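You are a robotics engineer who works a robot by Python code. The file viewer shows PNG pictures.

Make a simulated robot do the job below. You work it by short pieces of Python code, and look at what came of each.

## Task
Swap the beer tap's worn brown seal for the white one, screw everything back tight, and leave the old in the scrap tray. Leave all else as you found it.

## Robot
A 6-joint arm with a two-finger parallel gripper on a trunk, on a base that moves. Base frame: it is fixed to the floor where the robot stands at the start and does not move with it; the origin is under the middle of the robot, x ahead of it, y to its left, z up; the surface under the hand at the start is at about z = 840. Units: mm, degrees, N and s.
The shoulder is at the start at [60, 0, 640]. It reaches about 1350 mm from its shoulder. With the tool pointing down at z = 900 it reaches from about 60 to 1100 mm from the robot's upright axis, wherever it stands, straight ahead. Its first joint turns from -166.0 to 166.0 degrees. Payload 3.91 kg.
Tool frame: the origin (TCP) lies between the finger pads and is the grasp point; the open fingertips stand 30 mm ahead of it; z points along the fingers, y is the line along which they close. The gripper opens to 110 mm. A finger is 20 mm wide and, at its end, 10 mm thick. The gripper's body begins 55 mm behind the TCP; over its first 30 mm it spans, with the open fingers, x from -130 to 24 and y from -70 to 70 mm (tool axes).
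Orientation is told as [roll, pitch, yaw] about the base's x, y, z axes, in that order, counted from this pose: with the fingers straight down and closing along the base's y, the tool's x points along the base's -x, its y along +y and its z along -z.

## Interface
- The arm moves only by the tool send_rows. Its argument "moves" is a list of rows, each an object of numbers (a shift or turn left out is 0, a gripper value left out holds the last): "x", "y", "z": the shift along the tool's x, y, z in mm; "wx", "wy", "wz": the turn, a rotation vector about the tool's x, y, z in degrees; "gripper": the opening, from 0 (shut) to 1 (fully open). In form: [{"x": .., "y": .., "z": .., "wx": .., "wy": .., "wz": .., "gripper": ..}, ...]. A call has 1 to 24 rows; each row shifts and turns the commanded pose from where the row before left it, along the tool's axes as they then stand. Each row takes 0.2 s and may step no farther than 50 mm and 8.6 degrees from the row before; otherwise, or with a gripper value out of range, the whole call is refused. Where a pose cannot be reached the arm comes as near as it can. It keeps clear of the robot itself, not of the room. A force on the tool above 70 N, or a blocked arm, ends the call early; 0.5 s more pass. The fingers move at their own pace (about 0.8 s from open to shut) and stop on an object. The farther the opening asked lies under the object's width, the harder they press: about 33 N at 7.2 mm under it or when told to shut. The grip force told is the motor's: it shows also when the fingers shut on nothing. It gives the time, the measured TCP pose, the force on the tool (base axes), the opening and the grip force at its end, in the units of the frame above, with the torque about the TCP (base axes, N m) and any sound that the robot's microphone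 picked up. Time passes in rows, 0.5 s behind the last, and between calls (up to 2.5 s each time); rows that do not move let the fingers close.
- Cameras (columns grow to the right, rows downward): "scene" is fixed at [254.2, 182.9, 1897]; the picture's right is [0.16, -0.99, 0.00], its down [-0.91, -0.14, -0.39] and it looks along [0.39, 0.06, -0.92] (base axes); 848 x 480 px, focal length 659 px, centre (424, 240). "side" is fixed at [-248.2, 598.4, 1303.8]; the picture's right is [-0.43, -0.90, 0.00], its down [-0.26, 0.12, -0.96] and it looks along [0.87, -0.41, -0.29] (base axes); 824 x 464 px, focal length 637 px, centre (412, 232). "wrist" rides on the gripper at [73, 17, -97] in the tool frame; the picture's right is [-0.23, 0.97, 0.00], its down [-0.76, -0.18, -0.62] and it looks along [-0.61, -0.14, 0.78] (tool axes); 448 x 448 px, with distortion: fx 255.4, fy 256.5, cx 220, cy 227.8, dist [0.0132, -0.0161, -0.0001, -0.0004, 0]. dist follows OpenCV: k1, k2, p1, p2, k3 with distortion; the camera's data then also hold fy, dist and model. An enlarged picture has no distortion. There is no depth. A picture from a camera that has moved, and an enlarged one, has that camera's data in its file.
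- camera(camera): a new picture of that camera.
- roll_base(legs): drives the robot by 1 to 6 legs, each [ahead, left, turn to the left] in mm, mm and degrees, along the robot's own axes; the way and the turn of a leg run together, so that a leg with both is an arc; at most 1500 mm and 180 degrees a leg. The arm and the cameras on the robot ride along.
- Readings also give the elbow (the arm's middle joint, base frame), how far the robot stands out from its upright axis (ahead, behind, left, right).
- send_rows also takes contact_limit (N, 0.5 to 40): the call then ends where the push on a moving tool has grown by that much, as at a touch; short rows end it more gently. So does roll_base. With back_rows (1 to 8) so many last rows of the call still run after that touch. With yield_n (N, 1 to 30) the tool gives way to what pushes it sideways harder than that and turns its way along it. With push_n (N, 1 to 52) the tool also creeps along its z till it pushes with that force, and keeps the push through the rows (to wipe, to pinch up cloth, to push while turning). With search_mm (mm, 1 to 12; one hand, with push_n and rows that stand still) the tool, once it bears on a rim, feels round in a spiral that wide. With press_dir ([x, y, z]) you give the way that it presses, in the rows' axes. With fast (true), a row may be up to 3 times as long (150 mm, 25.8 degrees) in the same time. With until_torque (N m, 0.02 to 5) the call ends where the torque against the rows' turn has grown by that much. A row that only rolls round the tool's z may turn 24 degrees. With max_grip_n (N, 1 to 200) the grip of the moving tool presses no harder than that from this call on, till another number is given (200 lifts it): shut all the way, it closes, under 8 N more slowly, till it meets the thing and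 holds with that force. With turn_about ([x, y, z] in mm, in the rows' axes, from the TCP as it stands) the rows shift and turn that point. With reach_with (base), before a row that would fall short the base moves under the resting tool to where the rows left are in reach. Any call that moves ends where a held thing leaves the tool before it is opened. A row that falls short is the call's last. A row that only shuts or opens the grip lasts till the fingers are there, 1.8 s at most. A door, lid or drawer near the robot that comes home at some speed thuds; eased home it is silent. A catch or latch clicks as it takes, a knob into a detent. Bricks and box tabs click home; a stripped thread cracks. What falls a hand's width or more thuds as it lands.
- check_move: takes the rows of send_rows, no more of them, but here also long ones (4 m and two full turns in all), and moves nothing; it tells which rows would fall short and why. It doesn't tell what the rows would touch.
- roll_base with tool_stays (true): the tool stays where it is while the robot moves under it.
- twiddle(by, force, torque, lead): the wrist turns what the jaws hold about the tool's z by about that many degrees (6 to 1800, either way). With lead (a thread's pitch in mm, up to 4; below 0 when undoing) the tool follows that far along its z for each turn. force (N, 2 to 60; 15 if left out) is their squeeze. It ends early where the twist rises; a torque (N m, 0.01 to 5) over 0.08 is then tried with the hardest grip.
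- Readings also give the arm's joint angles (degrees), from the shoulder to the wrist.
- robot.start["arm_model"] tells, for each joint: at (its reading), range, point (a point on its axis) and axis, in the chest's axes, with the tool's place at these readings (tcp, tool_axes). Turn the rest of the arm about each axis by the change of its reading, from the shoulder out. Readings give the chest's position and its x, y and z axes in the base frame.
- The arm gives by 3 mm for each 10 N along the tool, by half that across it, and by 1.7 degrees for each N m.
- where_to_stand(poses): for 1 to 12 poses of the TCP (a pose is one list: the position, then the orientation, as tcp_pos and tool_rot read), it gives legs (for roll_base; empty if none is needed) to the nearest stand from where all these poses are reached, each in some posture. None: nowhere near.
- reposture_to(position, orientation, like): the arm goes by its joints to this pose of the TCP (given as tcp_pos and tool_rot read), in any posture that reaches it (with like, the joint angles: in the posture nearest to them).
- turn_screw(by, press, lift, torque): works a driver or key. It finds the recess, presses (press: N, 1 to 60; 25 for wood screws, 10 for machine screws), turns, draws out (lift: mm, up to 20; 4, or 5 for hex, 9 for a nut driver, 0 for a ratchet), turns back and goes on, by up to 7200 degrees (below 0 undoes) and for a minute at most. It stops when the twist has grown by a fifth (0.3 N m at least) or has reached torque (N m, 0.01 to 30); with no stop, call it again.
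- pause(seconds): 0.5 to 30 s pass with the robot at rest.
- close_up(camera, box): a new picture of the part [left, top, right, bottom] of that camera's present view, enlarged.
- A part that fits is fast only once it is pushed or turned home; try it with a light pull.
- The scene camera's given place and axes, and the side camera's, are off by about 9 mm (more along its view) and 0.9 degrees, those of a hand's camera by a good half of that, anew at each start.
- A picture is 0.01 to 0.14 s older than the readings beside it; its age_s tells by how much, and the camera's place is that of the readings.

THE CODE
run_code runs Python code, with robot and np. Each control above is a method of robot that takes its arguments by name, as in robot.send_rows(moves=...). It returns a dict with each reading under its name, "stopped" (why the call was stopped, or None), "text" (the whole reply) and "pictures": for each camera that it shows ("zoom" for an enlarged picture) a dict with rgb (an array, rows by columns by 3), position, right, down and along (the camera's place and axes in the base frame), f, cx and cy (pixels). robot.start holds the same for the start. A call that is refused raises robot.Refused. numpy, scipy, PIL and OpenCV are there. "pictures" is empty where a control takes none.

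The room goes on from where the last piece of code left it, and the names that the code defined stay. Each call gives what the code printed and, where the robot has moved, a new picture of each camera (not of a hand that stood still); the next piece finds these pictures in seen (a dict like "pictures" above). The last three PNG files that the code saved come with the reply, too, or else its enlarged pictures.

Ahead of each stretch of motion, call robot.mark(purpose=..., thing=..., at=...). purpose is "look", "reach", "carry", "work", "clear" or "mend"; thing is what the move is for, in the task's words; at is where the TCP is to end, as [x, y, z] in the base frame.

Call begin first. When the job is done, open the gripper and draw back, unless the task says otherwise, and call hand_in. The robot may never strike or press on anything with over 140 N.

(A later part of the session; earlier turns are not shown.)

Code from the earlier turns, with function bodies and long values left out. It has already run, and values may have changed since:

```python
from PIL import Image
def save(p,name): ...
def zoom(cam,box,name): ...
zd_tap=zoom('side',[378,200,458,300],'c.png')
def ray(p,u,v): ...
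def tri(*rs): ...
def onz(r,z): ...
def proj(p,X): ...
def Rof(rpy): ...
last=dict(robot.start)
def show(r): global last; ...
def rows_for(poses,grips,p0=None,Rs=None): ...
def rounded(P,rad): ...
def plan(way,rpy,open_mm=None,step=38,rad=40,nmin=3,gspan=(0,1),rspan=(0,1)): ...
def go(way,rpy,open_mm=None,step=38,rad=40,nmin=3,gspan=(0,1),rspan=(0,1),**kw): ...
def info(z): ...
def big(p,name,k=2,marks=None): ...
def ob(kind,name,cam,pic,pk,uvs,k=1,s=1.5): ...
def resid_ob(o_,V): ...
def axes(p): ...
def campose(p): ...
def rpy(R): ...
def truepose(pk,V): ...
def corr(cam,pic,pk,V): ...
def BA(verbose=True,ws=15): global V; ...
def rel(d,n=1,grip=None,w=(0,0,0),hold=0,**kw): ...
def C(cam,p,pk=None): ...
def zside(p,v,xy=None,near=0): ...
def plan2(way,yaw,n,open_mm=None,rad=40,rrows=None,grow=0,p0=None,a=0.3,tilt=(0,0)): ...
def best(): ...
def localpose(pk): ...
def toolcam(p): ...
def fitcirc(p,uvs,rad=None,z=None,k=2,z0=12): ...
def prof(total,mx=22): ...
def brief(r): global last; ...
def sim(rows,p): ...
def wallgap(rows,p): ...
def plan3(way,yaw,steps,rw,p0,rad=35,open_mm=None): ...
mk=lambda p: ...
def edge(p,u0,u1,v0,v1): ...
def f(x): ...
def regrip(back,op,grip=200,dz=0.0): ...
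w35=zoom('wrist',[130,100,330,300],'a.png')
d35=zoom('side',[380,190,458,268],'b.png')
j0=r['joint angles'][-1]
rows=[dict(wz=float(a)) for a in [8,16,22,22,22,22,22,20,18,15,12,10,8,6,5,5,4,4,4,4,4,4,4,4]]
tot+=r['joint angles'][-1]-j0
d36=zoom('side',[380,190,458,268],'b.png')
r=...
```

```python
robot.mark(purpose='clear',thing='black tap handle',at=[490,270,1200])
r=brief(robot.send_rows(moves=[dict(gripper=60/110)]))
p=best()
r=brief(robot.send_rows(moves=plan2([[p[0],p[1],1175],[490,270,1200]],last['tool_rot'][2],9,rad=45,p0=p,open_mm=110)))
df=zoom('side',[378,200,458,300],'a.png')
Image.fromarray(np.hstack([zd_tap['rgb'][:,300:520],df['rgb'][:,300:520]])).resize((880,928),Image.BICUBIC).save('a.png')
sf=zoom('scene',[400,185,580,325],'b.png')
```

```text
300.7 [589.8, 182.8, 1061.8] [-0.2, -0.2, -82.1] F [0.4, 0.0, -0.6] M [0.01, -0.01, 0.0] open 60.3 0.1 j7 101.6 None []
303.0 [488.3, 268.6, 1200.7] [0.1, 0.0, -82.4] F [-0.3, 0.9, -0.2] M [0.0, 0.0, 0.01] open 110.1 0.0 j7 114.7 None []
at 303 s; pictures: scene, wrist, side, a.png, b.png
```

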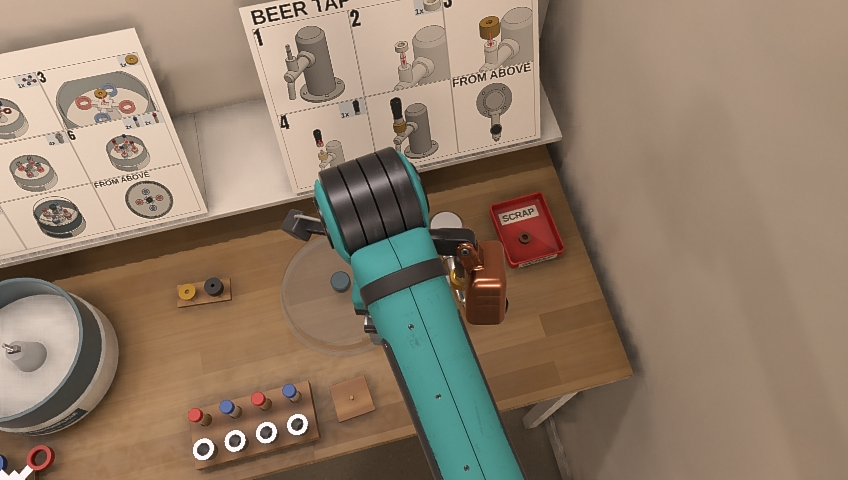

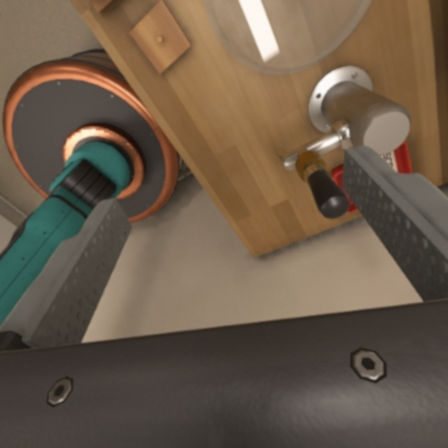

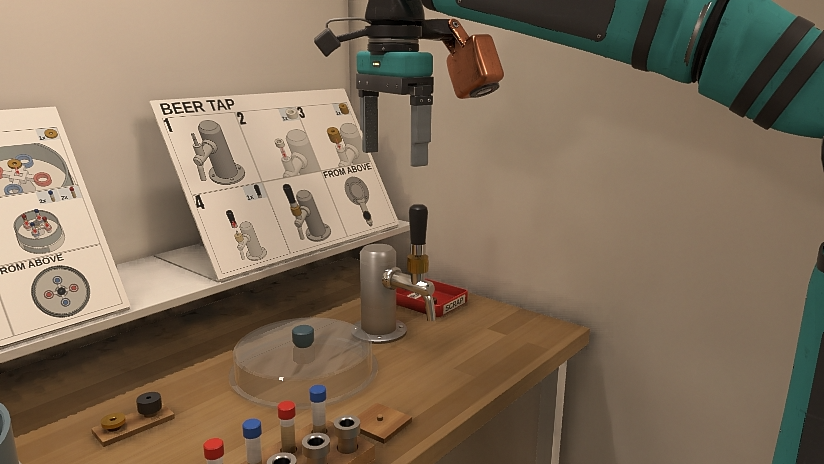

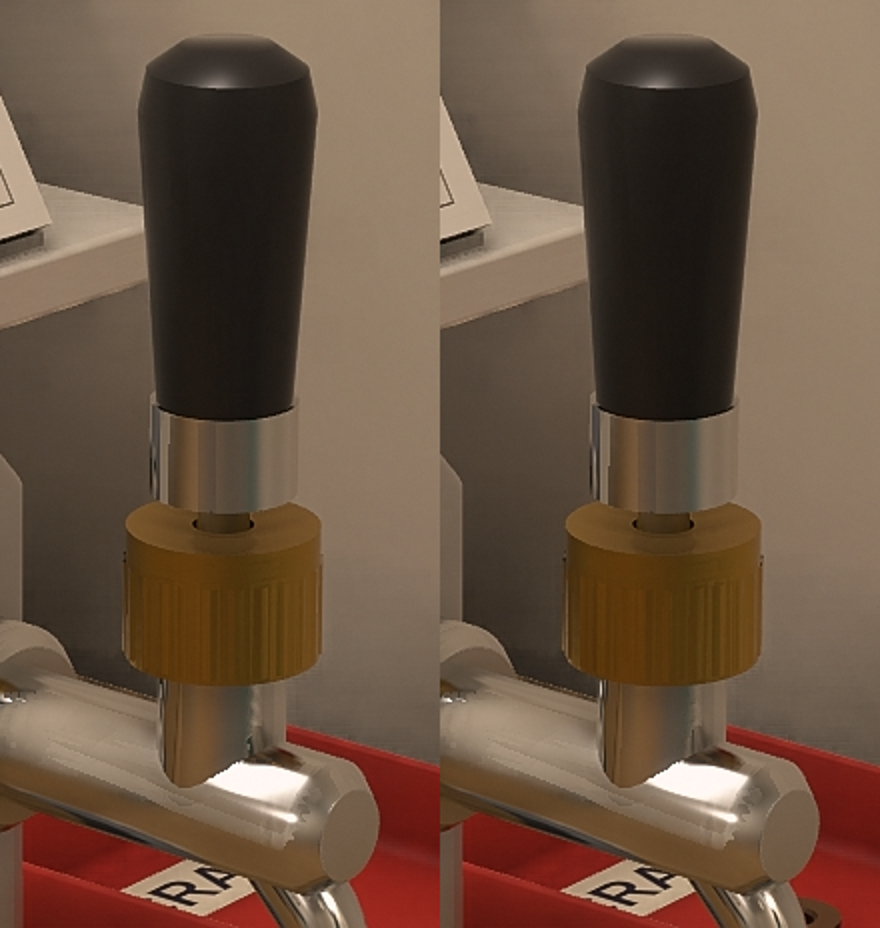

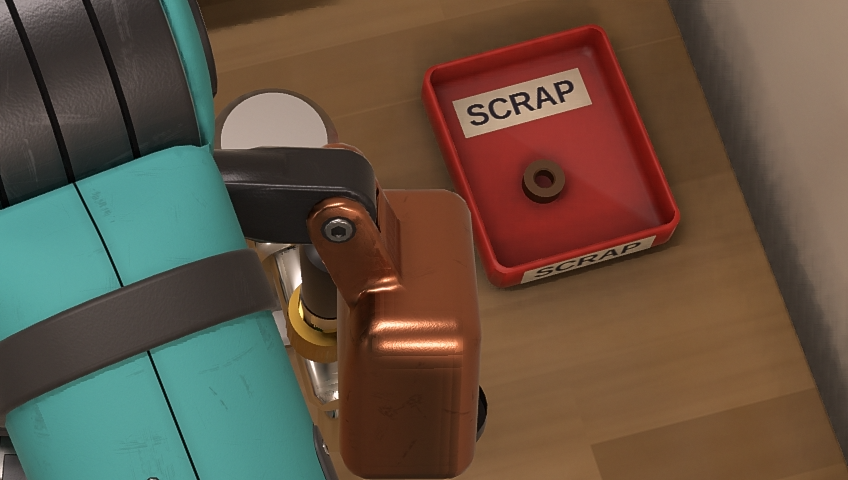

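Request:
hand_in()

```text
Handed in.
```

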